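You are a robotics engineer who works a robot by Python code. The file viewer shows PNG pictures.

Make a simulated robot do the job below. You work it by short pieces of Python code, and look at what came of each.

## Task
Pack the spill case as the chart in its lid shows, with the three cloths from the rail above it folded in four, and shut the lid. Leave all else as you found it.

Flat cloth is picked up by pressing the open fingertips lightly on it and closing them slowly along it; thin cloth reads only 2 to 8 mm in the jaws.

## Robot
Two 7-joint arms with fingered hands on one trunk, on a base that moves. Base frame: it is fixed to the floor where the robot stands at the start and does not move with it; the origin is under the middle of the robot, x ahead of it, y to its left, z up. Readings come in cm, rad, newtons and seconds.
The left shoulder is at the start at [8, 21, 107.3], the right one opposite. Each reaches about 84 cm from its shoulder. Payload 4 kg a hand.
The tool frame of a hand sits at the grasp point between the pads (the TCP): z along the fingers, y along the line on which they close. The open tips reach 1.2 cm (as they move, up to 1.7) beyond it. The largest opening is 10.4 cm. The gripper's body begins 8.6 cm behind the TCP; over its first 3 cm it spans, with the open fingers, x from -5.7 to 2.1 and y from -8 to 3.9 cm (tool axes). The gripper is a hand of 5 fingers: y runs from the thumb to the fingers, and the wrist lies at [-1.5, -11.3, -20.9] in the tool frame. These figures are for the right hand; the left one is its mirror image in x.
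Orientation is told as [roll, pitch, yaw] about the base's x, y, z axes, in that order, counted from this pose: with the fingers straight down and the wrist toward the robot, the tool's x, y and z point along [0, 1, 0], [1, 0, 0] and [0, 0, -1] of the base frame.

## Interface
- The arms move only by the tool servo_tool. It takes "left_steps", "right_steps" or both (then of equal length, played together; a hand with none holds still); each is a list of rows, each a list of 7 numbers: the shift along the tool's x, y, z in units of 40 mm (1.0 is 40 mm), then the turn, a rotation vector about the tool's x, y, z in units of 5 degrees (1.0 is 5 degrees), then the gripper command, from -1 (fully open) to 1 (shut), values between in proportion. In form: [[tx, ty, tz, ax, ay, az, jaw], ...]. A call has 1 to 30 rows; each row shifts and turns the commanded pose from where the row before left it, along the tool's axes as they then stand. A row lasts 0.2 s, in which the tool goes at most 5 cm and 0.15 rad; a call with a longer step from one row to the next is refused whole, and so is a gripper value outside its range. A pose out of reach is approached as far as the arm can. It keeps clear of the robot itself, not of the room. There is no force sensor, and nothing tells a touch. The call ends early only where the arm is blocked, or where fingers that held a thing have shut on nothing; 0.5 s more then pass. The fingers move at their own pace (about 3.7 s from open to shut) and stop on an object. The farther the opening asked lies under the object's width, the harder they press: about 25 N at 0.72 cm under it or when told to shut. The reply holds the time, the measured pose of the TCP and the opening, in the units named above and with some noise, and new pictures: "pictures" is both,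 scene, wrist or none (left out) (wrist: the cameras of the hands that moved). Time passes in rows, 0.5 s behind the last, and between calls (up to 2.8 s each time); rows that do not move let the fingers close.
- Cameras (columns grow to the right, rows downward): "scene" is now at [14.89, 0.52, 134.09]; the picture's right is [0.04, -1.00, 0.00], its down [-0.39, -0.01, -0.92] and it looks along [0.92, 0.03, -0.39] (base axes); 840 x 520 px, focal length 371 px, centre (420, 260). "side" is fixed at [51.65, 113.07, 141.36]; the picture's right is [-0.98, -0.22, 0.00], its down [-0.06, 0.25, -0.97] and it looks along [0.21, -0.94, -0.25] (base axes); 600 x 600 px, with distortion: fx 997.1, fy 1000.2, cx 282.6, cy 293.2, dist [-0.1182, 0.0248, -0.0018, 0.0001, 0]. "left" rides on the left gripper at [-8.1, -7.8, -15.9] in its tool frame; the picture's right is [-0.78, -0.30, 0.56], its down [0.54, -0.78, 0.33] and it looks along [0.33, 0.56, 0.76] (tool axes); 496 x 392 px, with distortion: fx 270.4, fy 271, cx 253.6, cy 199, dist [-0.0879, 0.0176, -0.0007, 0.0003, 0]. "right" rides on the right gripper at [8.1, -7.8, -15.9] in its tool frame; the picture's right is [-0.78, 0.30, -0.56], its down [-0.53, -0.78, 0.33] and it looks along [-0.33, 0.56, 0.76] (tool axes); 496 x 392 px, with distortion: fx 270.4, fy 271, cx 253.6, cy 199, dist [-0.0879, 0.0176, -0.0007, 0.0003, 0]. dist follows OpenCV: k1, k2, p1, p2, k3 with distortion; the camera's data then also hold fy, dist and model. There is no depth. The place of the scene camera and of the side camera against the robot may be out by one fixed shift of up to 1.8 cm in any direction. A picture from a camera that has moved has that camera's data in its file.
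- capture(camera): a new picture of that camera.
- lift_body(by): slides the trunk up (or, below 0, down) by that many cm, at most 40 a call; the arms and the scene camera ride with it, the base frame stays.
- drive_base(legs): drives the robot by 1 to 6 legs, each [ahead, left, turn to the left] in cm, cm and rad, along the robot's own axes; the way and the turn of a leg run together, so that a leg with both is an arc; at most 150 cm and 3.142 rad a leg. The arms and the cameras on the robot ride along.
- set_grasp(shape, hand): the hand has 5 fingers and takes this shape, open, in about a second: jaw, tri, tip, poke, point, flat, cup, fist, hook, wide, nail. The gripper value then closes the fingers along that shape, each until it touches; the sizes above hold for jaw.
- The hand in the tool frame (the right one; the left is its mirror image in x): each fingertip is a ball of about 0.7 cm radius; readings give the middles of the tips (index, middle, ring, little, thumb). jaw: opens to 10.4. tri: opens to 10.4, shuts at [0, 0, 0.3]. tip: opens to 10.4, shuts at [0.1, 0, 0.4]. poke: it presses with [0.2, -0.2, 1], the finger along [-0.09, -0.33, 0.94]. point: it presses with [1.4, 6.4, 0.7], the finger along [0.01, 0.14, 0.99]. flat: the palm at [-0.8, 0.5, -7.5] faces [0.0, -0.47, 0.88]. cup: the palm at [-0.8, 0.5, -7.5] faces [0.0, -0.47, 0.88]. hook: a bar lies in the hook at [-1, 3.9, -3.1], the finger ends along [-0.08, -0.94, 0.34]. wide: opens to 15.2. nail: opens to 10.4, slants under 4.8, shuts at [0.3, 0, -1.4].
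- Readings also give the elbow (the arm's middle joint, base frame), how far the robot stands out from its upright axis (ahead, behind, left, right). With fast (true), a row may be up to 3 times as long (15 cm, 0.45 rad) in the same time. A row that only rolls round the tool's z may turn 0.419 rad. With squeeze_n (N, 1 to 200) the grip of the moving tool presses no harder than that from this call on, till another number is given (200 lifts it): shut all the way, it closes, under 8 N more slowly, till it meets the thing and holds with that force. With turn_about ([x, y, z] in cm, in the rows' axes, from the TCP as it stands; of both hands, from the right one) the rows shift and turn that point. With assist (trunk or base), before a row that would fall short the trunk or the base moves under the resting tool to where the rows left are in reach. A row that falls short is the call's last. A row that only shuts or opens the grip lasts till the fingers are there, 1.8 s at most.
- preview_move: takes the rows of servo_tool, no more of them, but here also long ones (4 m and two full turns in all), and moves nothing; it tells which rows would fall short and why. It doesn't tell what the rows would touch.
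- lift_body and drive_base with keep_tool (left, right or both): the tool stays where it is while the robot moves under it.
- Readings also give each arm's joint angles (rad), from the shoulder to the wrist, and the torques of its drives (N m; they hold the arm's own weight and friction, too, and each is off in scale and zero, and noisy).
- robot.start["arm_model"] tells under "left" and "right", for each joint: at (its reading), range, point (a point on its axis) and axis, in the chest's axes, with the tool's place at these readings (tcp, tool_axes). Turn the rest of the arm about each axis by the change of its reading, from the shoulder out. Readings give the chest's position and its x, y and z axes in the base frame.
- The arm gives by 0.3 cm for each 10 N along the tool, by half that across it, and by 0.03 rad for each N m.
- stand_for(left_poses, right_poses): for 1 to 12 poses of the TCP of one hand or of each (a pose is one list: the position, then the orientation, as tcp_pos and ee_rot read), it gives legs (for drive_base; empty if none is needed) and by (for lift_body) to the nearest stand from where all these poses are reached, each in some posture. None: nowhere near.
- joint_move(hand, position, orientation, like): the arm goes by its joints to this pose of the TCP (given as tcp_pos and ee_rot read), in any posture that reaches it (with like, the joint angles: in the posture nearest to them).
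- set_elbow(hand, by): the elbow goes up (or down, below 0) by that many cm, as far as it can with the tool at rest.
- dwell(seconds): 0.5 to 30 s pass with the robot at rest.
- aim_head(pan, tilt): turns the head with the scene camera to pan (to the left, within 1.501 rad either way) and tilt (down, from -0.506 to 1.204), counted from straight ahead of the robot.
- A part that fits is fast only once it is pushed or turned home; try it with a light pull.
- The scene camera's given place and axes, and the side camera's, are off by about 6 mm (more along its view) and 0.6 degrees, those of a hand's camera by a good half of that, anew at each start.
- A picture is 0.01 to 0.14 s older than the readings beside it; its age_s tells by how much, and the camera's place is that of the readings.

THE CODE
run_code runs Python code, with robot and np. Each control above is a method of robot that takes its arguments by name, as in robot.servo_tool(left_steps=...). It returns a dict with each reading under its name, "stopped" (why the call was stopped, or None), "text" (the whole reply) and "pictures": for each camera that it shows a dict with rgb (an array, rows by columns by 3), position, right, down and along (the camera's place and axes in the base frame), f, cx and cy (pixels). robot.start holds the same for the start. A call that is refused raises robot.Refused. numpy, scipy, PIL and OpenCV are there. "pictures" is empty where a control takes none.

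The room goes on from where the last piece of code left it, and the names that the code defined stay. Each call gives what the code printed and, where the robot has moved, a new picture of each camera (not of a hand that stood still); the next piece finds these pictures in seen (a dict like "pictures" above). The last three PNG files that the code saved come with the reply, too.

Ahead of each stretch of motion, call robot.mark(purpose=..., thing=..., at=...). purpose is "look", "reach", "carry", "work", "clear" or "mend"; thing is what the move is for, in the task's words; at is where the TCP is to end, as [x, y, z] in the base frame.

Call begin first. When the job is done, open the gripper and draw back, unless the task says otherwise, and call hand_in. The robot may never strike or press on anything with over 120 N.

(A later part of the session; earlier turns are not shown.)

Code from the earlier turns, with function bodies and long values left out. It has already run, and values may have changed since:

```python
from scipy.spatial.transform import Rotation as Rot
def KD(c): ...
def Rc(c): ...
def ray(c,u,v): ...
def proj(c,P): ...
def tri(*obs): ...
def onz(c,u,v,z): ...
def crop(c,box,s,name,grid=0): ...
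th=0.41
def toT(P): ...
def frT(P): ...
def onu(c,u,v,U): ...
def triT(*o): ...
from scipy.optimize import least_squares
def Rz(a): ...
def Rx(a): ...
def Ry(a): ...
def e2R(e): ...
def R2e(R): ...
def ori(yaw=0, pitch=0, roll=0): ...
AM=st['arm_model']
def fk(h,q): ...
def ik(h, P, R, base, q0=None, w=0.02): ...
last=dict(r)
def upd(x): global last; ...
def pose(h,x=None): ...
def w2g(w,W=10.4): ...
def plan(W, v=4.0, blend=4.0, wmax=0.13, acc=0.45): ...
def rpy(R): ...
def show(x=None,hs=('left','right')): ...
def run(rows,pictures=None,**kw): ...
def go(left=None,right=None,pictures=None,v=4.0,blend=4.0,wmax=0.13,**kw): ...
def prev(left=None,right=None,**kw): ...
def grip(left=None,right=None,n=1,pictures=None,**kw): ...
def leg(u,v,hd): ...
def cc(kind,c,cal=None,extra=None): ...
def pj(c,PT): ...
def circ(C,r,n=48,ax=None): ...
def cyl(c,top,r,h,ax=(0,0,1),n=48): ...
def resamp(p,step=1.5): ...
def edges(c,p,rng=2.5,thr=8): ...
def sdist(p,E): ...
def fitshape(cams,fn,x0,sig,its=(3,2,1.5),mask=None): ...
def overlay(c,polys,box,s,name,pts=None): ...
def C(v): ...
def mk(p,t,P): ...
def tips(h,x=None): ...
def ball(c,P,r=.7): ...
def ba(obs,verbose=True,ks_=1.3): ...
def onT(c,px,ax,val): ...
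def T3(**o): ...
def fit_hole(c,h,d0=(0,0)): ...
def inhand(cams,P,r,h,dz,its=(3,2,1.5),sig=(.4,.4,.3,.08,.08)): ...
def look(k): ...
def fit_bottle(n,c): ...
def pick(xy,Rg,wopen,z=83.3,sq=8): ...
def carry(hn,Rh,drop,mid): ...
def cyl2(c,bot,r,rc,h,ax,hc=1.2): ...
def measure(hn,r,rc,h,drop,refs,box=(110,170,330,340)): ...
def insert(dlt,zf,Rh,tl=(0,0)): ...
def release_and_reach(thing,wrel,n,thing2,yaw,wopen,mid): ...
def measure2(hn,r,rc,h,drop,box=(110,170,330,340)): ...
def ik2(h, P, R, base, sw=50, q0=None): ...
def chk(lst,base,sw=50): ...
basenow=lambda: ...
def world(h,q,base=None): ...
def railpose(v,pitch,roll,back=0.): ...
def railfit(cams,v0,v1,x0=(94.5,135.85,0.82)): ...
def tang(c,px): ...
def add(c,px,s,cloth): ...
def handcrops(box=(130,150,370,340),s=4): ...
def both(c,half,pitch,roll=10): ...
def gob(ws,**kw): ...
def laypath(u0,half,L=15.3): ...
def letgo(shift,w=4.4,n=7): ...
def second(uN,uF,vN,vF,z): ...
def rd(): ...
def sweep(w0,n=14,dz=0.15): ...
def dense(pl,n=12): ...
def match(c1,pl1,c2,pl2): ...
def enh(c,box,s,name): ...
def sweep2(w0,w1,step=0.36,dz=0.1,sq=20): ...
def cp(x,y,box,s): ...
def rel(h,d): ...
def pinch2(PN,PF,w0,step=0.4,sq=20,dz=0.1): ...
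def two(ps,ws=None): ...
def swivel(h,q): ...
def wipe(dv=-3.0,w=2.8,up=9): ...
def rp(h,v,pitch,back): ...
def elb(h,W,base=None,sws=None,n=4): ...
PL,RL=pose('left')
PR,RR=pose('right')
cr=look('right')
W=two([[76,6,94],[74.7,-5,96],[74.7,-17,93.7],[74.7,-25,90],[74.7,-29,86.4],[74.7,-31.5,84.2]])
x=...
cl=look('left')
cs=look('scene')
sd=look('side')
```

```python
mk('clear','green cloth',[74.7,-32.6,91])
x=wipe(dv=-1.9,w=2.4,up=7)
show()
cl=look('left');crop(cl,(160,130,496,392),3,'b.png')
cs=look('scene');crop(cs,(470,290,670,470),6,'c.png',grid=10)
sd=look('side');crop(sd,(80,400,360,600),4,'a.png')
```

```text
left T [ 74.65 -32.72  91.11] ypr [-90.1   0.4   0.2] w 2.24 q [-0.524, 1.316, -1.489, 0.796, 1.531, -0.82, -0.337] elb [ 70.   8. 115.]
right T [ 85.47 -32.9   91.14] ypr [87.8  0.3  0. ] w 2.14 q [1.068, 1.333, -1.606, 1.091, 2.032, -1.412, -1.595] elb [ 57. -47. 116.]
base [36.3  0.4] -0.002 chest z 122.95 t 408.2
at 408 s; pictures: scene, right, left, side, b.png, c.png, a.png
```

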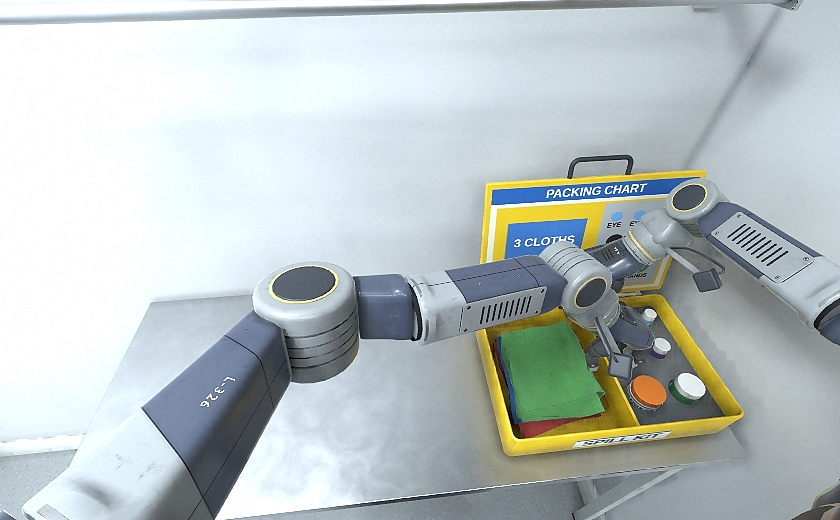

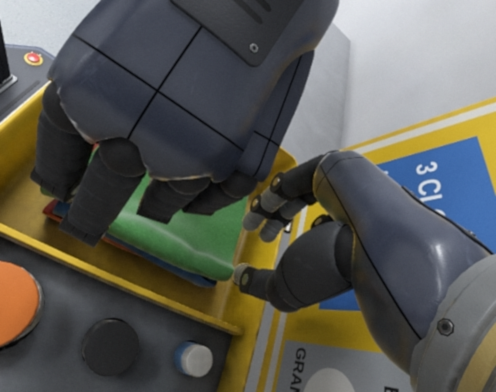

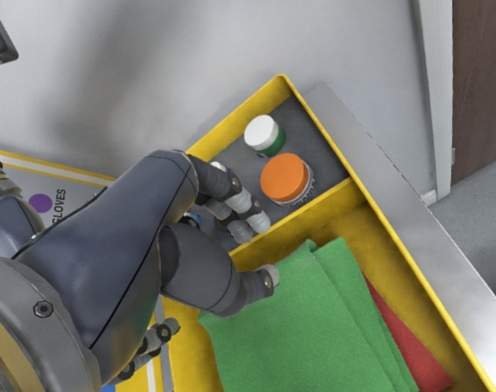

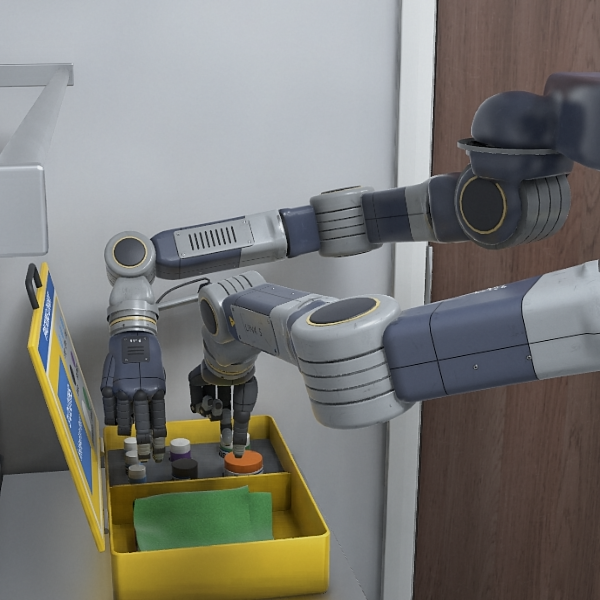

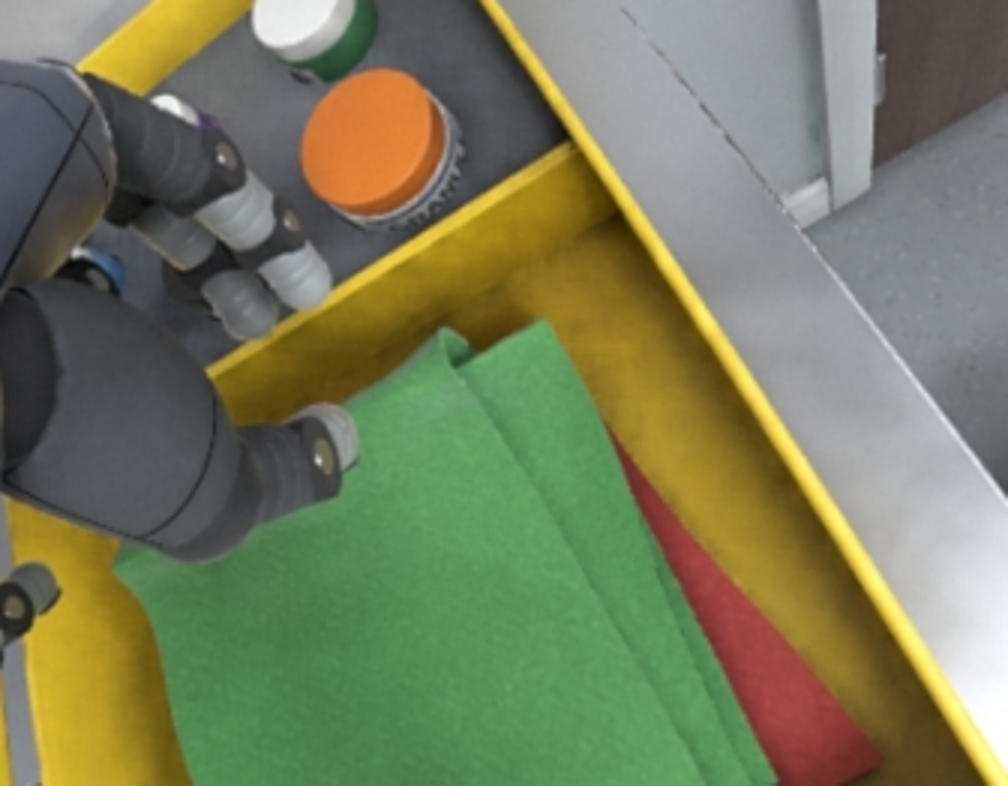

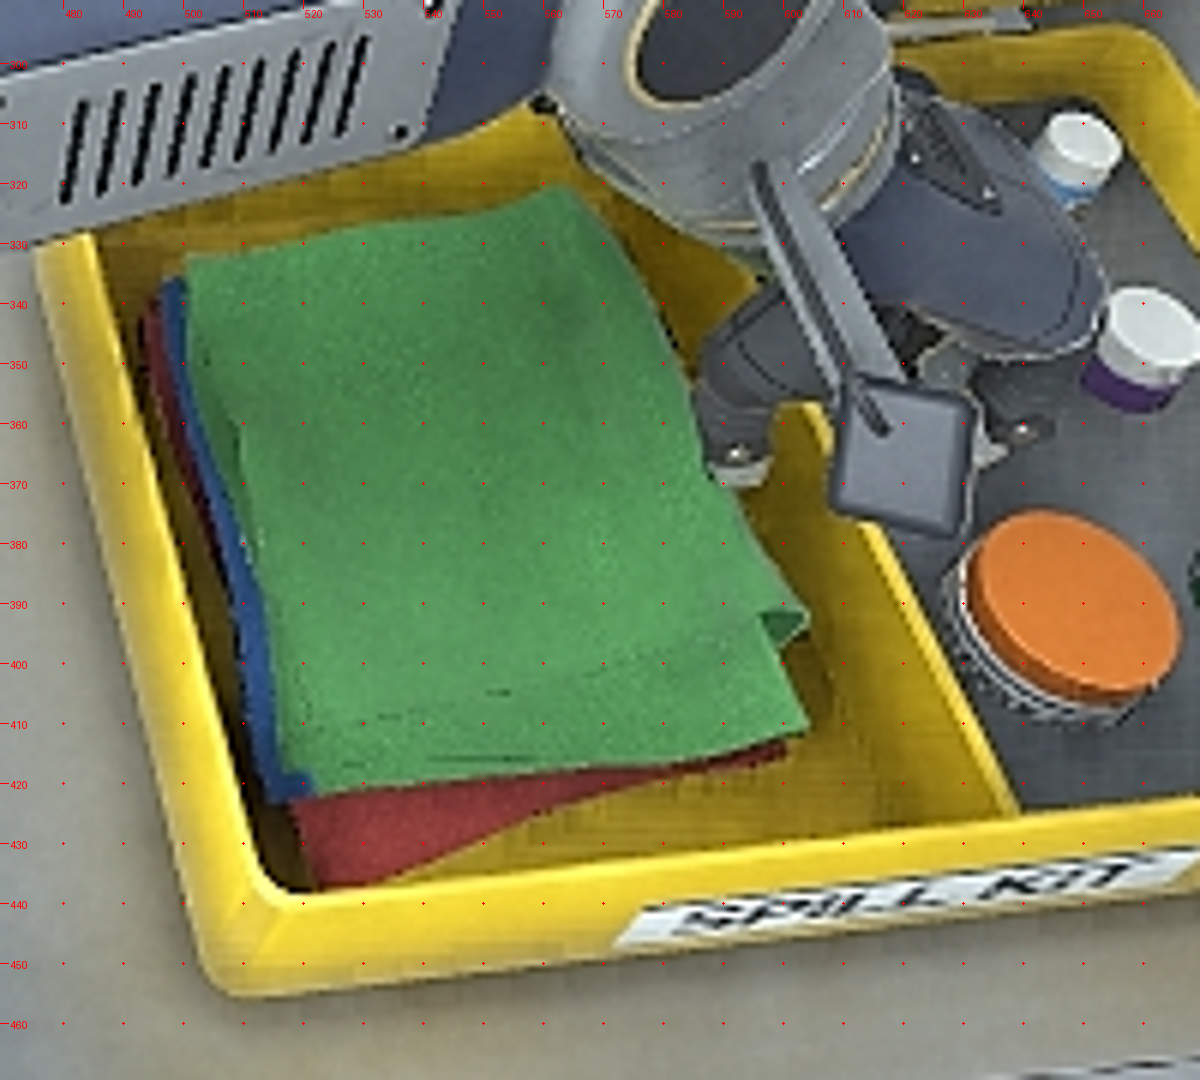

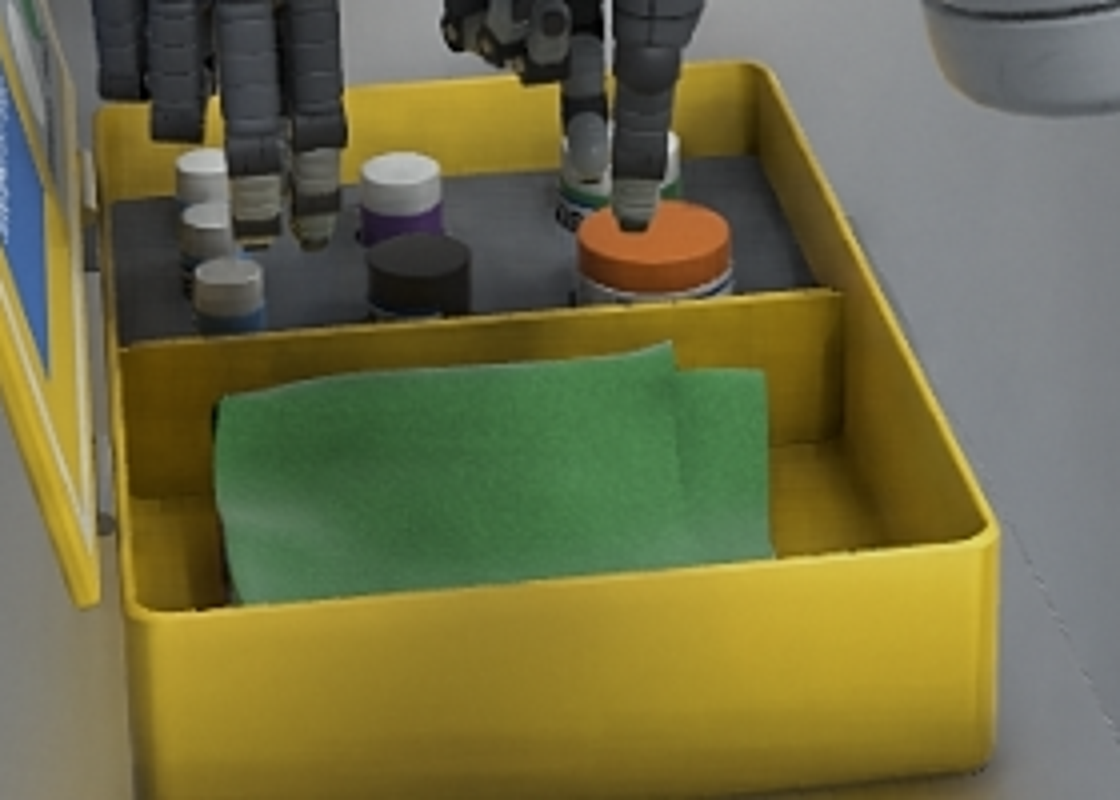

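```python
print('green top',onT(sd,(247.5,485.3),1,-34.0).round(1),onT(sd,(180,492),1,-32.5).round(1), triT((cs,600.5,390),(sd,247.5,485.3)))
crop(cs,(555,145,655,200),10,'c.png',grid=10)
crop(sd,(10,250,80,370),9,'a.png',grid=10)
crop(cs,(475,165,720,310),4,'b.png')
```

```text
green top [ 73.2 -34.   84. ] [ 82.1 -32.5  84.5] (array([ 73.3, -33.6,  84.2]), [0.1, 0.1])
at 408 s; pictures: c.png, a.png, b.png
```

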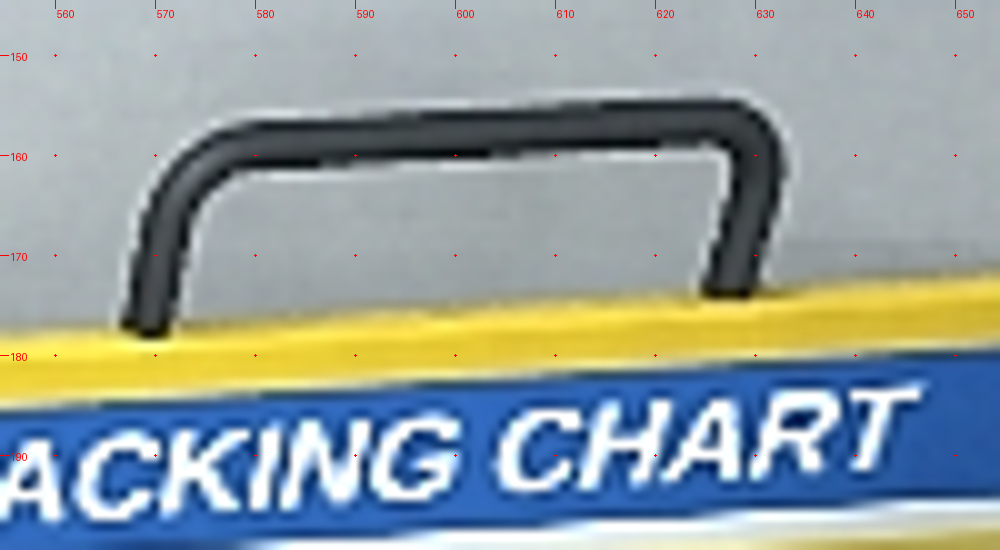

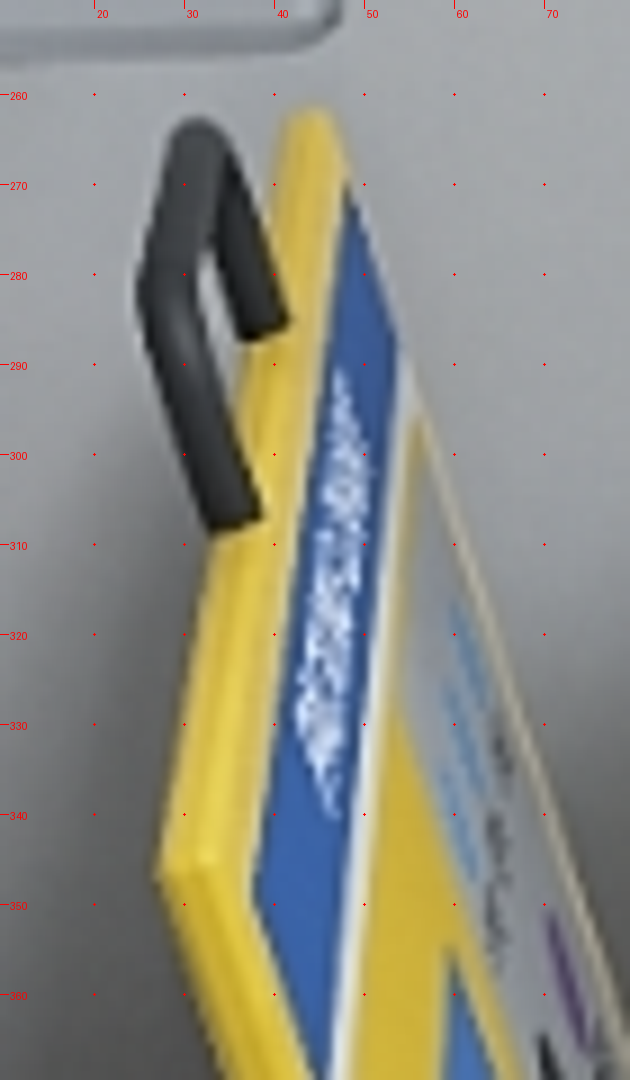

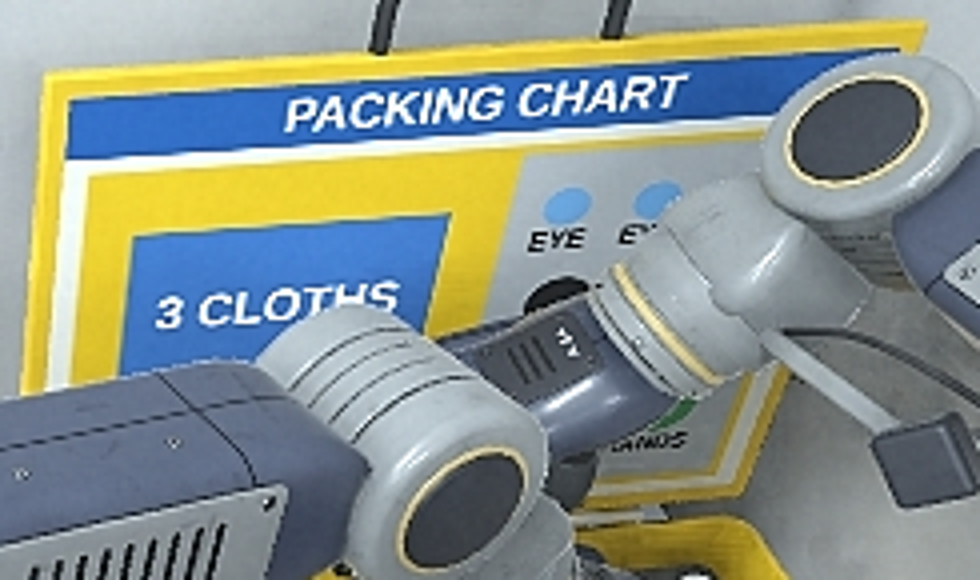

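```python
print(triT((cs,569,177.5),(sd,35.7,308)),triT((cs,627.3,173.7),(sd,38.7,286.3)),triT((cs,602,157.6),(sd,29.6,273)))
print('lid corner',triT((cs,486.5,183.5),(sd,33,346)))
H=np.array([91.9,85.7]);BAR=triT((cs,602,157.6),(sd,29.6,273))[0]
rad=np.hypot(BAR[0]-H[0],BAR[2]-H[1]);a0=np.degrees(np.arctan2(BAR[2]-H[1],H[0]-BAR[0]));print(BAR,rad,a0)
VH=-35.0
def barpos(a): return np.array([H[0]-rad*np.cos(np.radians(a)),VH,H[1]+rad*np.sin(np.radians(a))])
def lidpose(a,deep=0.7):
    p=20+(45-20)*(a0-a)/a0;R=ori(0,p,0);return barpos(a)+toT(R[:,2])*deep,R
b=basenow()
chk([(str(round(a)),'right',*lidpose(a)) for a in (a0,90,70,50,30,15,0)],b,80)
crop(sd,(85,410,135,570),7,'a.png',grid=10)
```

```text
(array([ 98.4, -30.3, 110.2]), [0.05, 0.05]) (array([ 98.5, -40.4, 110.2]), [0.03, 0.03]) (array([ 99.2, -35.2, 113.2]), [0.02, 0.02])
lid corner (array([ 98.2, -16.3, 110.1]), [0.15, 0.15])
[ 99.2 -35.2 113.2] 28.452416417590968 104.86655895418448
  105     r err 0.00 [ 1.13  1.55 -1.36  1.5   1.13 -0.86  0.47] elb [ 55. -49. 122.] sw 80 reach 41.2
  90      r err 0.00 [ 1.38  1.53 -1.35  1.81  1.08 -0.85  0.57] elb [ 48. -50. 121.] sw 80 reach 33.9
  70      r err 0.00 [ 1.77  1.45 -1.42  2.17  1.01 -0.73  0.59] elb [ 36. -49. 119.] sw 80 reach 24.5
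  50      r err 0.04 [ 1.85  0.2  -0.85  2.37  1.   -1.45 -0.46] elb [ 41. -25.  93.] sw 9 reach 18.9
  30      r err 0.00 [-0.32 -1.13  0.94  2.29  1.96 -0.36 -1.2 ] elb [ 17. -28. 111.] sw 77 reach 21.2
  15      r err 0.00 [-0.12 -1.05  0.72  2.07  2.39 -0.54 -1.89] elb [ 17. -23. 109.] sw 80 reach 27.3
  0       r err 0.00 [-0.05 -0.9   0.62  1.77  2.53 -0.73 -2.21] elb [ 19. -21. 106.] sw 80 reach 34.9
at 408 s; pictures: a.png
```

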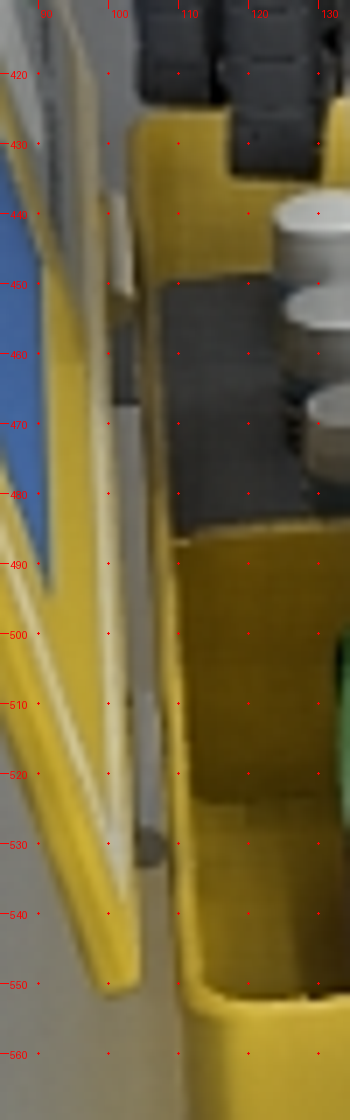

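```python
from scipy.spatial.transform import Slerp
def simulate(h,poses,base,q):
    Rb=Rz(th+base[2]);cb=frT([base[0],base[1],base[3]]);rg=np.array(AM[h]['range']);out=[];q=q.copy()
    Pa,Ra,_=world(h,q,base)
    for P,R in poses:
        n=max(2,int(np.linalg.norm(P-Pa)/2.5),int(Rot.from_matrix(Ra.T@R).magnitude()/.1));S=Slerp([0,1],Rot.from_matrix([Ra,R]));worst=0;ev=0
        for t in np.linspace(0,1,n+1)[1:]:
            p=Rb.T@(frT(Pa+(P-Pa)*t)-cb);Rt=Rb.T@S(t).as_matrix();qp=q.copy()
            def f(x):
                a,b_,pts=fk(h,x);return np.r_[a-p,20*Rot.from_matrix(b_.T@Rt).as_rotvec(),0.3*(x-qp)]
            s=least_squares(f,np.clip(q,rg[:,0]+.03,rg[:,1]-.03),bounds=(rg[:,0]+.02,rg[:,1]-.02));q=s.x;worst=max(worst,np.linalg.norm(s.fun[:6]));ev=min(ev,world(h,q,base)[2][3][1])
        pts=world(h,q,base)[2];out.append((round(worst,2),q.round(2),pts[3].round(0),round(ev,1),round(np.min(np.minimum(q-rg[:,0],rg[:,1]-q)),2)));Pa,Ra=P,R
    return out
qR=np.array(last['right_joint angles'])
def lidpose(a,deep=0.7,p0=20,p1=45,roll=0):
    p=p0+(p1-p0)*(a0-a)/a0;R=ori(0,p,roll);return barpos(a)+toT(R[:,2])*deep,R
for base,p0,p1 in [((36.3,0.4,0,140),20,45),((24,0.4,0,123),20,45),((24,2,-0.25,123),20,45),((24,2,-0.25,123),10,30),((22,2,0,130),25,45)]:
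    print(base,p0,p1)
    P0,R0,_=world('right',qR,base)
    ps=[(np.array([88,-35,112.]),ori(20,15,0)),(barpos(a0)+[-1,0,4],ori(0,p0,0))]+[lidpose(a,p0=p0,p1=p1) for a in (a0,80,60,40,20,0)]
    for o in simulate('right',ps,base,qR): print('   ',*o)
print(onT(sd,(400,200),1,-58.5).round(1),onT(sd,(432,200),1,-58.5).round(1))
```

```text
(36.3, 0.4, 0, 140) 20 45
    0.0 [ 0.88  1.43 -1.55  0.82  2.   -1.73 -2.41] [ 61. -45. 136.] -46.9 0.27
    0.0 [ 0.65  1.52 -1.47  0.43  2.06 -1.63 -2.26] [ 67. -40. 138.] -44.0 0.38
    0.0 [ 0.55  1.45 -1.48  0.23  2.05 -1.61 -2.38] [ 68. -38. 136.] -39.4 0.2
    0.01 [ 1.18  1.38 -1.52  1.24  1.98 -1.38 -2.1 ] [ 53. -49. 134.] -48.7 0.63
    0.0 [ 1.56  1.27 -1.64  1.62  1.88 -1.27 -2.14] [ 42. -49. 131.] -49.6 0.31
    0.01 [ 1.85  1.29 -1.98  1.76  1.91 -1.01 -2.42] [ 34. -48. 132.] -48.6 0.02
    0.01 [ 1.85  1.35 -2.41  1.66  2.28 -0.64 -2.97] [ 35. -49. 135.] -48.8 0.02
    2.77 [ 1.85  1.09 -2.46  1.43  2.09 -0.58 -2.98] [ 35. -47. 128.] -48.3 0.02
(24, 0.4, 0, 123) 20 45
    3.57 [ 0.42  1.75 -1.54  0.05  2.05 -1.98 -2.57] [ 58. -34. 128.] -46.6 0.02
    7.08 [ 0.4   1.8  -1.5   0.05  2.12 -1.62 -2.26] [ 58. -34. 130.] -34.4 0.02
    7.22 [ 0.39  1.73 -1.52  0.05  2.12 -1.55 -2.3 ] [ 58. -34. 128.] -33.8 0.02
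    5.09 [ 0.64  1.75 -1.47  0.39  2.18 -1.72 -2.21] [ 54. -40. 128.] -40.0 0.28
    0.01 [ 1.13  1.66 -1.42  1.17  2.19 -1.46 -2.05] [ 43. -49. 125.] -48.6 0.51
    0.0 [ 1.45  1.51 -1.49  1.57  2.09 -1.29 -2.08] [ 33. -51. 121.] -50.6 0.42
    0.0 [ 1.68  1.31 -1.67  1.73  1.93 -1.13 -2.25] [ 27. -49. 115.] -50.5 0.19
    0.0 [ 1.81  1.09 -1.87  1.65  1.8  -0.99 -2.52] [ 24. -46. 110.] -48.5 0.06
(24, 2, -0.25, 123) 20 45
    5.99 [ 0.18  1.73 -1.49  0.05  2.12 -1.78 -2.35] [ 52. -34. 128.] -48.8 0.02
    8.96 [ 0.14  1.77 -1.48  0.05  2.18 -1.4  -2.07] [ 53. -33. 129.] -34.3 0.02
    9.21 [ 0.13  1.69 -1.49  0.05  2.19 -1.33 -2.11] [ 53. -33. 127.] -33.4 0.02
    7.06 [ 0.22  1.73 -1.49  0.05  2.23 -1.65 -2.16] [ 52. -36. 128.] -35.6 0.02
    0.01 [ 0.77  1.64 -1.45  0.98  2.24 -1.36 -1.95] [ 40. -47. 125.] -46.9 0.53
    0.0 [ 1.1   1.48 -1.5   1.41  2.15 -1.16 -1.98] [ 31. -50. 120.] -49.9 0.68
    0.0 [ 1.32  1.27 -1.65  1.57  2.03 -1.02 -2.16] [ 24. -49. 114.] -49.9 0.55
    0.0 [ 1.42  1.03 -1.79  1.48  1.95 -0.93 -2.46] [ 22. -46. 108.] -48.2 0.45
(24, 2, -0.25, 123) 10 30
    5.99 [ 0.18  1.73 -1.49  0.05  2.12 -1.78 -2.35] [ 52. -34. 128.] -48.8 0.02
    11.22 [ 0.13  1.78 -1.5   0.05  2.16 -1.45 -1.98] [ 53. -33. 129.] -34.2 0.02
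    11.37 [ 0.12  1.71 -1.52  0.05  2.17 -1.38 -2.02] [ 53. -33. 127.] -33.1 0.02
    9.28 [ 0.2   1.74 -1.53  0.05  2.21 -1.7  -2.05] [ 52. -35. 128.] -35.0 0.02
    0.98 [ 0.61  1.68 -1.49  0.72  2.25 -1.58 -1.89] [ 44. -44. 126.] -44.2 0.43
    0.0 [ 0.95  1.55 -1.52  1.23  2.19 -1.35 -1.86] [ 35. -49. 122.] -49.0 0.62
    0.0 [ 1.16  1.37 -1.64  1.44  2.07 -1.18 -1.97] [ 29. -50. 117.] -49.7 0.71
    0.0 [ 1.24  1.16 -1.77  1.39  1.96 -1.04 -2.19] [ 27. -48. 111.] -49.3 0.63
(22, 2, 0, 130) 25 45
    4.6 [ 0.42  1.64 -1.56  0.05  2.04 -1.84 -2.64] [ 56. -33. 132.] -44.6 0.02
    6.69 [ 0.41  1.69 -1.5   0.05  2.13 -1.48 -2.38] [ 56. -33. 133.] -33.2 0.02
    7.22 [ 0.4   1.61 -1.52  0.05  2.13 -1.4  -2.42] [ 56. -33. 131.] -32.7 0.02
    5.13 [ 0.64  1.62 -1.5   0.35  2.17 -1.6  -2.36] [ 52. -39. 132.] -38.6 0.32
    0.01 [ 1.11  1.53 -1.51  1.11  2.13 -1.35 -2.2 ] [ 41. -47. 129.] -46.9 0.63
    0.0 [ 1.41  1.39 -1.61  1.45  2.03 -1.18 -2.25] [ 32. -49. 125.] -48.5 0.46
    0.0 [ 1.62  1.2  -1.78  1.54  1.91 -1.05 -2.44] [ 26. -47. 119.] -48.3 0.25
    0.0 [ 1.69  0.98 -1.9   1.38  1.85 -0.95 -2.72] [ 25. -44. 114.] -46.2 0.17
[ 45.8 -58.5 116.5] [ 40.7 -58.5 116.4]
at 408 s; pictures: none, as the robot has not moved
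```

```python
R0=np.array([[0,1,0],[1,0,0],[0,0,-1.]])
show()
qR=np.array(last['right_joint angles'])
print(np.abs(world('right',qR)[1]-pose('right')[1]).max(),np.abs(ori(87.8,.3,0)-pose('right')[1]).max())
```

```text
left T [ 74.65 -32.72  91.11] ypr [-90.1   0.4   0.2] w 2.24 q [-0.524, 1.316, -1.489, 0.796, 1.531, -0.82, -0.337] elb [ 70.   8. 115.]
right T [ 85.47 -32.9   91.14] ypr [87.8  0.3  0. ] w 2.14 q [1.068, 1.333, -1.606, 1.091, 2.032, -1.412, -1.595] elb [ 57. -47. 116.]
base [36.3  0.4] -0.002 chest z 122.95 t 408.2
0.004566037113941377 0.0005602680822641704
at 408 s; pictures: none, as the robot has not moved
```

```python
def trial(base,p0,p1,roll=0,yaw=0):
    print(base,p0,p1,roll,yaw)
    def lp(a):
        R=ori(yaw,p0+(p1-p0)*(a0-a)/a0,roll);return barpos(a)+toT(R[:,2])*0.7,R
    ps=[(np.array([min(88,base[0]+56),-35,110.]),ori(20,15,0)),(barpos(a0)+[-1,0,4],ori(yaw,p0,roll))]+[lp(a) for a in (a0,80,60,40,20,0)]
    for o in simulate('right',ps,base,qR): print('   ',*o)
trial((36.3,0.4,0,140),20,45)
trial((36.3,0.4,0,140),15,30,-10)
trial((24,0.4,0,123),20,45)
trial((24,2,-0.25,123),25,45,-10)
trial((22,2,0,123),25,35,-10)
```

```text
(36.3, 0.4, 0, 140) 20 45 0 0
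    0.01 [ 1.48  1.3  -1.79  1.63  1.54 -0.49 -0.32] [ 45. -50. 132.] -49.8 0.38
    0.01 [ 1.19  1.27 -1.52  1.54  0.83 -0.69  0.53] [ 53. -48. 131.] -49.7 0.67
    0.0 [ 1.15  1.18 -1.56  1.44  0.75 -0.6   0.53] [ 53. -47. 129.] -47.5 0.71
    0.0 [ 1.67  1.03 -1.74  1.9   0.55 -0.57  0.52] [ 40. -46. 125.] -47.2 0.2
    0.05 [ 1.85  1.41 -2.31  2.05 -0.82 -0.41  2.03] [ 34. -49. 136.] -49.0 0.02
    4.14 [ 1.85  1.44 -2.55  1.97 -1.29 -0.49  2.46] [ 35. -49. 138.] -49.2 0.02
    9.79 [ 1.85  1.25 -2.55  1.66 -1.91 -0.35  2.98] [ 35. -48. 132.] -49.0 0.02
    11.53 [ 1.85  0.32 -2.55  0.23 -2.37 -1.57  2.98] [ 40. -31. 112.] -47.2 0.02
(36.3, 0.4, 0, 140) 15 30 -10 0
    0.01 [ 1.48  1.3  -1.79  1.63  1.54 -0.49 -0.32] [ 45. -50. 132.] -49.8 0.38
    0.01 [ 1.09  1.33 -1.52  1.54  0.69 -0.9   0.62] [ 56. -47. 133.] -49.6 0.78
    0.0 [ 1.06  1.24 -1.57  1.45  0.6  -0.81  0.64] [ 56. -46. 130.] -46.9 0.81
    0.0 [ 1.51  1.13 -1.72  1.94  0.4  -0.86  0.7 ] [ 44. -48. 127.] -48.0 0.36
    0.02 [ 1.85  1.25 -2.14  2.15 -0.04 -0.65  1.08] [ 35. -48. 131.] -47.9 0.02
    1.87 [ 1.85  1.4  -2.55  2.11 -0.7  -0.66  1.77] [ 35. -49. 137.] -49.1 0.02
    7.46 [ 1.85  1.25 -2.55  1.91 -0.55 -0.5   1.59] [ 35. -48. 132.] -48.9 0.02
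    10.07 [ 1.85  0.98 -2.55  1.42 -1.41 -0.24  2.33] [ 36. -45. 125.] -47.6 0.02
(24, 0.4, 0, 123) 20 45 0 0
    0.0 [ 1.35  1.69 -1.55  1.56  1.87 -0.7  -0.22] [ 36. -50. 127.] -50.3 0.47
    0.0 [ 0.77  1.84 -1.69  0.91  1.68 -0.66  0.21] [ 51. -42. 131.] -49.6 0.32
    0.0 [ 0.74  1.76 -1.74  0.87  1.64 -0.58  0.21] [ 52. -42. 129.] -42.1 0.41
    0.01 [ 1.19  1.85 -1.72  1.56  1.14 -0.46  0.82] [ 41. -48. 132.] -48.1 0.32
    0.01 [ 1.52  1.6  -1.64  1.95  0.7  -0.52  0.98] [ 31. -51. 124.] -50.7 0.35
    0.02 [ 1.85  1.36 -1.88  2.14  0.15 -0.38  1.15] [ 22. -48. 117.] -50.4 0.02
    0.05 [ 1.85  1.44 -2.42  2.05 -1.27 -0.6   2.44] [ 22. -49. 121.] -49.1 0.02
    1.82 [ 1.85  1.18 -2.55  1.72 -1.71 -0.67  2.71] [ 23. -48. 113.] -48.9 0.02
(24, 2, -0.25, 123) 25 45 -10 0
    0.0 [ 0.93  1.68 -1.56  1.33  1.91 -0.73 -0.3 ] [ 36. -49. 126.] -49.5 0.48
    0.0 [ 0.32  1.82 -1.84  0.7   1.5  -0.56  0.31] [ 49. -38. 131.] -47.8 0.34
    0.0 [ 0.28  1.73 -1.87  0.63  1.47 -0.49  0.32] [ 51. -37. 128.] -37.4 0.43
    0.01 [ 0.74  1.82 -1.77  1.42  0.78 -0.56  1.05] [ 40. -46. 131.] -45.7 0.35
    0.0 [ 1.05  1.63 -1.7   1.83  0.38 -0.68  1.22] [ 32. -50. 125.] -49.7 0.54
    0.0 [ 1.34  1.3  -1.84  2.05 -0.07 -0.67  1.26] [ 24. -49. 116.] -50.1 0.52
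    0.01 [ 1.75  0.91 -2.13  2.   -0.61 -0.39  1.28] [ 15. -42. 105.] -47.7 0.12
    0.02 [ 1.77  0.85 -2.39  1.69 -1.63 -0.5   2.24] [ 15. -41. 104.] -40.8 0.1
(22, 2, 0, 123) 25 35 -10 0
    0.0 [ 1.36  1.68 -1.53  1.52  1.9  -0.73 -0.29] [ 34. -49. 126.] -48.8 0.49
    0.0 [ 0.72  1.86 -1.8   0.92  1.4  -0.56  0.44] [ 50. -39. 132.] -48.2 0.3
    0.0 [ 0.68  1.77 -1.85  0.87  1.32 -0.49  0.49] [ 51. -39. 130.] -39.3 0.39
    0.01 [ 1.1   1.85 -1.75  1.53  0.86 -0.58  0.98] [ 41. -46. 132.] -45.7 0.32
    0.0 [ 1.4   1.7  -1.69  1.91  0.55 -0.66  1.13] [ 33. -49. 127.] -48.7 0.46
    0.0 [ 1.68  1.42 -1.84  2.12  0.16 -0.65  1.14] [ 24. -48. 119.] -49.1 0.18
    0.02 [ 1.85  1.32 -2.23  2.1  -0.57 -0.57  1.62] [ 20. -47. 117.] -47.2 0.02
    0.01 [ 1.85  1.15 -2.48  1.84 -1.17 -0.64  2.08] [ 21. -46. 112.] -46.6 0.02
at 408 s; pictures: none, as the robot has not moved
```

```python
qL=np.array(last['left_joint angles'])
def trial(h,base,p0,p1,roll=0,yaw=0,r1=None,y1=None,vh=-35):
    print(h,base,p0,p1,roll,yaw,r1,y1)
    r1=roll if r1 is None else r1;y1=yaw if y1 is None else y1
    def lp(a):
        t=(a0-a)/a0;R=ori(yaw+(y1-yaw)*t,p0+(p1-p0)*t,roll+(r1-roll)*t);return barpos(a)+[0,vh-VH,0]+toT(R[:,2])*0.7,R
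    ps=[(np.array([min(86,base[0]+54),-32,110.]),ori(20 if h=='right' else -40,20,0)),(barpos(a0)+[-2,vh-VH,3.5],ori(yaw,p0,roll))]+[lp(a) for a in (a0,80,60,40,20,0)]
    for o in simulate(h,ps,base,qR if h=='right' else qL): print('   ',*o)
b=basenow()
trial('left',b,40,45,-20,-20,-10,-15,vh=-34)
trial('left',(36.3,0.4,-0.25,123),30,45,-10,-10,vh=-34.5)
trial('right',(26,2,-0.5,123),30,35,-15,-15)
trial('right',(24,0,-0.35,120),30,30,-15,-10)
```

```text
left (np.float64(36.30994551709961), np.float64(0.3778313714584698), -0.0020000000000000018, 122.95) 40 45 -20 -20 -10 -15
    0.0 [-0.43  1.61 -1.53  1.03  0.8  -0.96  1.01] [ 72.  11. 124.] 0 0.55
    0.0 [-0.45  1.55 -1.47  0.77  0.32 -0.63  1.47] [ 72.  10. 122.] 0 0.62
    0.0 [-0.5   1.49 -1.48  0.61  0.24 -0.51  1.52] [ 71.   9. 120.] 0 0.57
    0.0 [-0.46  1.46 -1.5   1.12  0.09 -1.01  1.67] [ 72.  10. 120.] 0 0.7
    0.0 [-0.56  1.39 -1.56  1.3  -0.01 -1.32  1.77] [ 70.   7. 118.] 0 0.68
    0.0 [-0.72  1.27 -1.64  1.29 -0.12 -1.54  1.89] [ 67.   4. 114.] 0 0.47
    0.0 [-0.91  1.11 -1.7   1.11 -0.2  -1.61  2.04] [ 62.   1. 110.] 0 0.39
    0.0 [-1.14  0.96 -1.7   0.72 -0.22 -1.53  2.22] [ 56.  -0. 106.] -0.4 0.48
left (36.3, 0.4, -0.25, 123) 30 45 -10 -10 None None
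    0.0 [-0.1   1.58 -1.48  1.3   0.69 -1.12  1.13] [ 78.  10. 123.] 0 0.59
    0.0 [-0.35  1.65 -1.48  0.78  0.48 -1.15  1.41] [ 75.   4. 125.] 0 0.52
    0.0 [-0.36  1.58 -1.51  0.69  0.45 -1.04  1.44] [ 75.   3. 123.] 0 0.59
    0.0 [-0.36  1.58 -1.56  1.12  0.34 -1.42  1.66] [ 75.   3. 123.] 0 0.58
    0.0 [-0.48  1.51 -1.63  1.28  0.25 -1.66  1.82] [ 73.   0. 122.] 0 0.34
    0.0 [-0.65  1.38 -1.72  1.26  0.16 -1.81  1.98] [ 69.  -3. 118.] -3.1 0.19
    0.0 [-0.83  1.2  -1.8   1.08  0.08 -1.83  2.14] [ 64.  -5. 113.] -5.1 0.17
    0.0 [-1.04  1.01 -1.83  0.71  0.03 -1.7   2.31] [ 58.  -5. 108.] -5.4 0.3
right (26, 2, -0.5, 123) 30 35 -15 -15 None None
    0.0 [ 0.59  1.65 -1.58  1.29  1.87 -0.61 -0.26] [ 35. -48. 126.] -49.7 0.51
    0.01 [-0.15  1.77 -1.95  0.54  1.01 -0.72  0.87] [ 49. -32. 130.] -46.4 0.39
    0.0 [-0.26  1.65 -1.94  0.29  1.03 -0.61  0.79] [ 51. -29. 126.] -30.8 0.26
    0.01 [ 0.2   1.89 -1.97  1.24  0.7  -0.87  1.36] [ 43. -40. 133.] -39.7 0.28
    0.0 [ 0.42  1.9  -1.97  1.68  0.48 -1.03  1.62] [ 38. -44. 134.] -43.7 0.26
    0.0 [ 0.55  1.77 -2.08  1.94  0.18 -1.19  1.81] [ 36. -46. 130.] -46.3 0.39
    0.0 [ 0.59  1.54 -2.32  1.96 -0.17 -1.33  1.97] [ 35. -47. 124.] -47.5 0.24
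    0.0 [ 0.56  1.28 -2.51  1.74 -0.41 -1.37  2.12] [ 36. -46. 116.] -47.2 0.05
right (24, 0, -0.35, 120) 30 30 -15 -10 None None
    0.0 [ 0.82  1.76 -1.58  1.47  1.83 -0.6  -0.08] [ 34. -50. 126.] -52.0 0.41
    0.0 [ 0.07  1.86 -1.92  0.69  1.06 -0.72  0.84] [ 49. -36. 129.] -49.2 0.3
    0.0 [-0.01  1.75 -1.95  0.53  1.04 -0.64  0.81] [ 51. -34. 126.] -35.1 0.41
    0.01 [ 0.39  1.97 -1.92  1.33  0.81 -0.83  1.27] [ 43. -42. 132.] -42.3 0.19
    0.0 [ 0.62  2.   -1.89  1.75  0.62 -0.96  1.51] [ 38. -46. 133.] -45.8 0.16
    0.0 [ 0.76  1.88 -1.98  2.03  0.32 -1.1   1.71] [ 35. -49. 130.] -48.6 0.28
    0.0 [ 0.8   1.64 -2.23  2.1  -0.06 -1.24  1.85] [ 35. -50. 123.] -50.3 0.34
    0.0 [ 0.78  1.37 -2.45  1.92 -0.35 -1.29  1.98] [ 36. -50. 116.] -50.3 0.12
at 408 s; pictures: none, as the robot has not moved
```

```python
trial('right',(19,2,0,123),40,30,-10,-5)
trial('right',(20,3,-0.15,123),42,28,-10,-8)
trial('right',(19,2,0,117),40,28,-10,-8)
print(last['stands out'])
```

```text
right (19, 2, 0, 123) 40 30 -10 -5 None None
    0.0 [ 1.45  1.66 -1.55  1.7   1.81 -0.59 -0.17] [ 28. -49. 126.] -49.1 0.42
    0.01 [ 0.75  1.57 -1.48  1.03  0.49 -0.58  0.93] [ 47. -41. 123.] -48.7 0.59
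    0.0 [ 0.67  1.5  -1.49  0.88  0.4  -0.49  0.97] [ 49. -39. 121.] -40.2 0.67
    0.0 [ 1.05  1.49 -1.49  1.5   0.38 -0.75  1.02] [ 40. -46. 120.] -46.0 0.68
    0.0 [ 1.31  1.4  -1.56  1.86  0.3  -0.84  1.06] [ 32. -48. 118.] -48.2 0.55
    0.0 [ 1.58  1.23 -1.75  2.06  0.09 -0.8   1.07] [ 24. -47. 113.] -48.2 0.29
    0.0 [ 1.85  1.03 -2.04  2.06 -0.23 -0.65  1.09] [ 18. -44. 108.] -46.5 0.02
    0.01 [ 1.85  0.99 -2.3   1.84 -0.7  -0.59  1.53] [ 18. -43. 108.] -43.9 0.02
right (20, 3, -0.15, 123) 42 28 -10 -8 None None
    0.0 [ 1.2   1.66 -1.57  1.59  1.83 -0.59 -0.2 ] [ 29. -49. 126.] -48.7 0.5
    0.01 [ 0.51  1.56 -1.48  0.92  0.38 -0.58  1.03] [ 47. -39. 123.] -48.1 0.61
    0.0 [ 0.42  1.49 -1.49  0.74  0.28 -0.48  1.08] [ 48. -37. 120.] -38.0 0.68
    0.0 [ 0.81  1.49 -1.5   1.41  0.32 -0.78  1.09] [ 40. -45. 120.] -44.7 0.68
    0.0 [ 1.07  1.42 -1.56  1.78  0.26 -0.89  1.13] [ 33. -48. 118.] -47.5 0.75
    0.0 [ 1.31  1.27 -1.74  2.    0.08 -0.89  1.16] [ 26. -48. 114.] -47.9 0.56
    0.0 [ 1.52  1.08 -2.    2.01 -0.21 -0.79  1.21] [ 20. -46. 110.] -47.2 0.34
    0.0 [ 1.64  0.89 -2.17  1.81 -0.5  -0.63  1.29] [ 18. -42. 105.] -44.5 0.22
right (19, 2, 0, 117) 40 28 -10 -8 None None
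    0.0 [ 1.45  1.78 -1.44  1.66  1.94 -0.69 -0.17] [ 28. -49. 123.] -49.0 0.39
    0.01 [ 0.72  1.82 -1.68  1.    0.73 -0.61  1.03] [ 47. -40. 125.] -48.1 0.35
    0.0 [ 0.64  1.72 -1.71  0.87  0.63 -0.54  1.07] [ 49. -38. 122.] -39.1 0.44
    0.0 [ 1.02  1.82 -1.64  1.49  0.61 -0.76  1.2 ] [ 40. -45. 125.] -44.8 0.34
    0.0 [ 1.28  1.8  -1.62  1.86  0.53 -0.85  1.29] [ 33. -48. 124.] -47.6 0.36
    0.0 [ 1.48  1.66 -1.72  2.11  0.31 -0.89  1.36] [ 27. -49. 120.] -49.0 0.38
    0.0 [ 1.64  1.43 -1.97  2.18 -0.05 -0.87  1.4 ] [ 23. -49. 113.] -49.1 0.23
    0.0 [ 1.73  1.18 -2.21  2.03 -0.39 -0.79  1.45] [ 21. -47. 107.] -48.2 0.14
[56.0, 27.0, 30.0, 54.0]
at 408 s; pictures: none, as the robot has not moved
```

```python
mk('reach','lid of the spill case',[96.5,-35,116.2])
x=upd(robot.drive_base(legs=[leg(20.3,3.0,-0.15)]));show()
def lidpose(a,deep=0.7):
    R=ori(-6,42+(28-42)*(a0-a)/a0,-8);return barpos(a)+toT(R[:,2])*deep,R
Ph,Rh=lidpose(a0,-3.8)
WR=[(np.array([76,-34.5,106.]),ori(25,25,0),2.8),(Ph+[-6,0,1.5],Rh,2.8),(Ph,Rh,2.8)]
WL=[(np.array([60,-12,93.]),ori(-70,5),4.0),(np.array([63,4,91.]),ori(-42,10),5.0),(np.array([63.5,7,90.5]),ori(-38,10),5.0)]
elb('right',WR,n=3)
x=prev(left=WL,right=WR,blend=[8,3],v=[3.5,3.5,2])
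print(Ph)
```

```text
left T [ 53.13 -35.3   91.2 ] ypr [-98.7   0.4   0.4] w 2.24 q [-0.524, 1.318, -1.491, 0.799, 1.529, -0.82, -0.335] elb [ 55.   6. 115.]
right T [ 63.8  -37.13  91.23] ypr [79.2  0.3 -0.1] w 2.14 q [1.07, 1.335, -1.606, 1.094, 2.032, -1.41, -1.595] elb [ 33. -47. 116.]
base [20.1  3. ] -0.156 chest z 122.95 t 410.1
right sw 84 elbow v ['-47.7', '-48.2', '-48.5', '-47.9', '-46.5', '-43.6', '-42.5', '-41.3', '-39.8']
right sw 90 elbow v ['-47.9', '-48.4', '-48.6', '-48.0', '-46.6', '-43.7', '-42.6', '-41.3', '-39.9']
18 rows: every row is in reach
left fingertips at the last pose, as now bent (base frame): [[57.2, 30.4, 90.3], [57.6, 32.0, 90.3], [54.6, 34.6, 95.7], [54.6, 35.7, 96.3], [53.7, 32.2, 89.7]]
right fingertips at the last pose, as now bent (base frame): [[103.9, 8.6, 116.8], [104.2, 6.8, 117.0], [98.7, 4.3, 119.8], [98.4, 3.2, 120.3], [101.2, 6.8, 114.4]]
[ 96.75112333 -34.21084181 115.99646785]
at 410 s; pictures: scene, right, left, side
```

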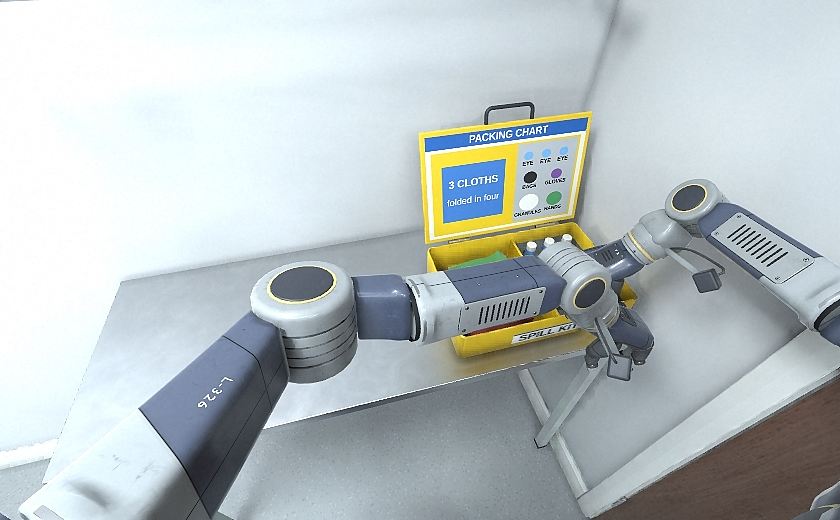

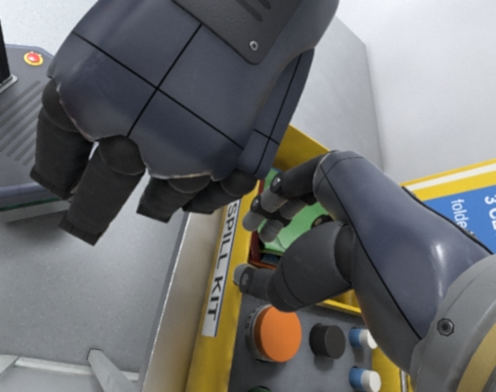

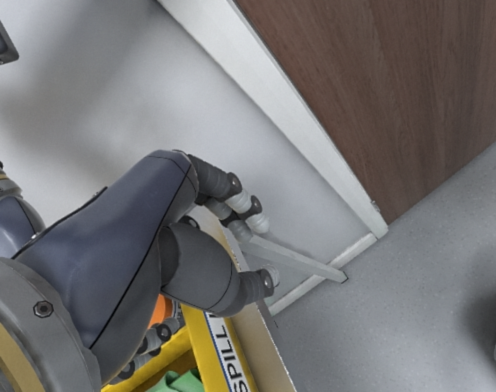

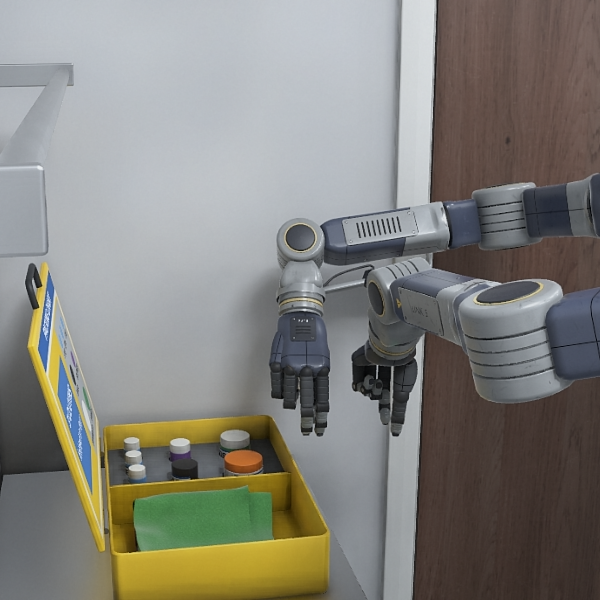

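```python
x=go(left=WL,right=WR,blend=[8,3],v=[3.2,3.5,2])
show();print(tips('right').round(1))
cr=look('right');crop(cr,(130,150,370,380),4,'a.png',grid=20)
sd=look('side');crop(sd,(0,180,160,340),6,'c.png',grid=10)
cs=look('scene');crop(cs,(400,90,660,380),4,'b.png')
print([np.round(pj(cr,np.array([BAR[0],v,BAR[2]]))[0],1).tolist() for v in (-32,-35,-38)])
```

```text
left T [63.61  7.03 90.35] ypr [-38.1  10.   -0.2] w 4.86 q [1.148, 1.108, -1.99, 2.117, 0.396, -0.841, 0.82] elb [ 45.  46. 110.]
right T [ 96.86 -34.21 115.86] ypr [-6.  41.9 -7.8] w 2.53 q [0.562, 1.456, -1.312, 1.005, 0.377, -0.581, 0.86] elb [ 46. -40. 119.]
base [20.1  3. ] -0.156 chest z 122.95 t 415.3
[[ 98.9 -33.6 116.9]
 [ 98.5 -35.3 117. ]
 [ 92.3 -35.4 119.7]
 [ 91.6 -36.5 120.3]
 [ 95.4 -34.1 114.1]]
[[203.4, 242.2], [231.2, 258.2], [255.4, 272.0]]
at 415 s; pictures: scene, right, left, side, a.png, c.png, b.png
```

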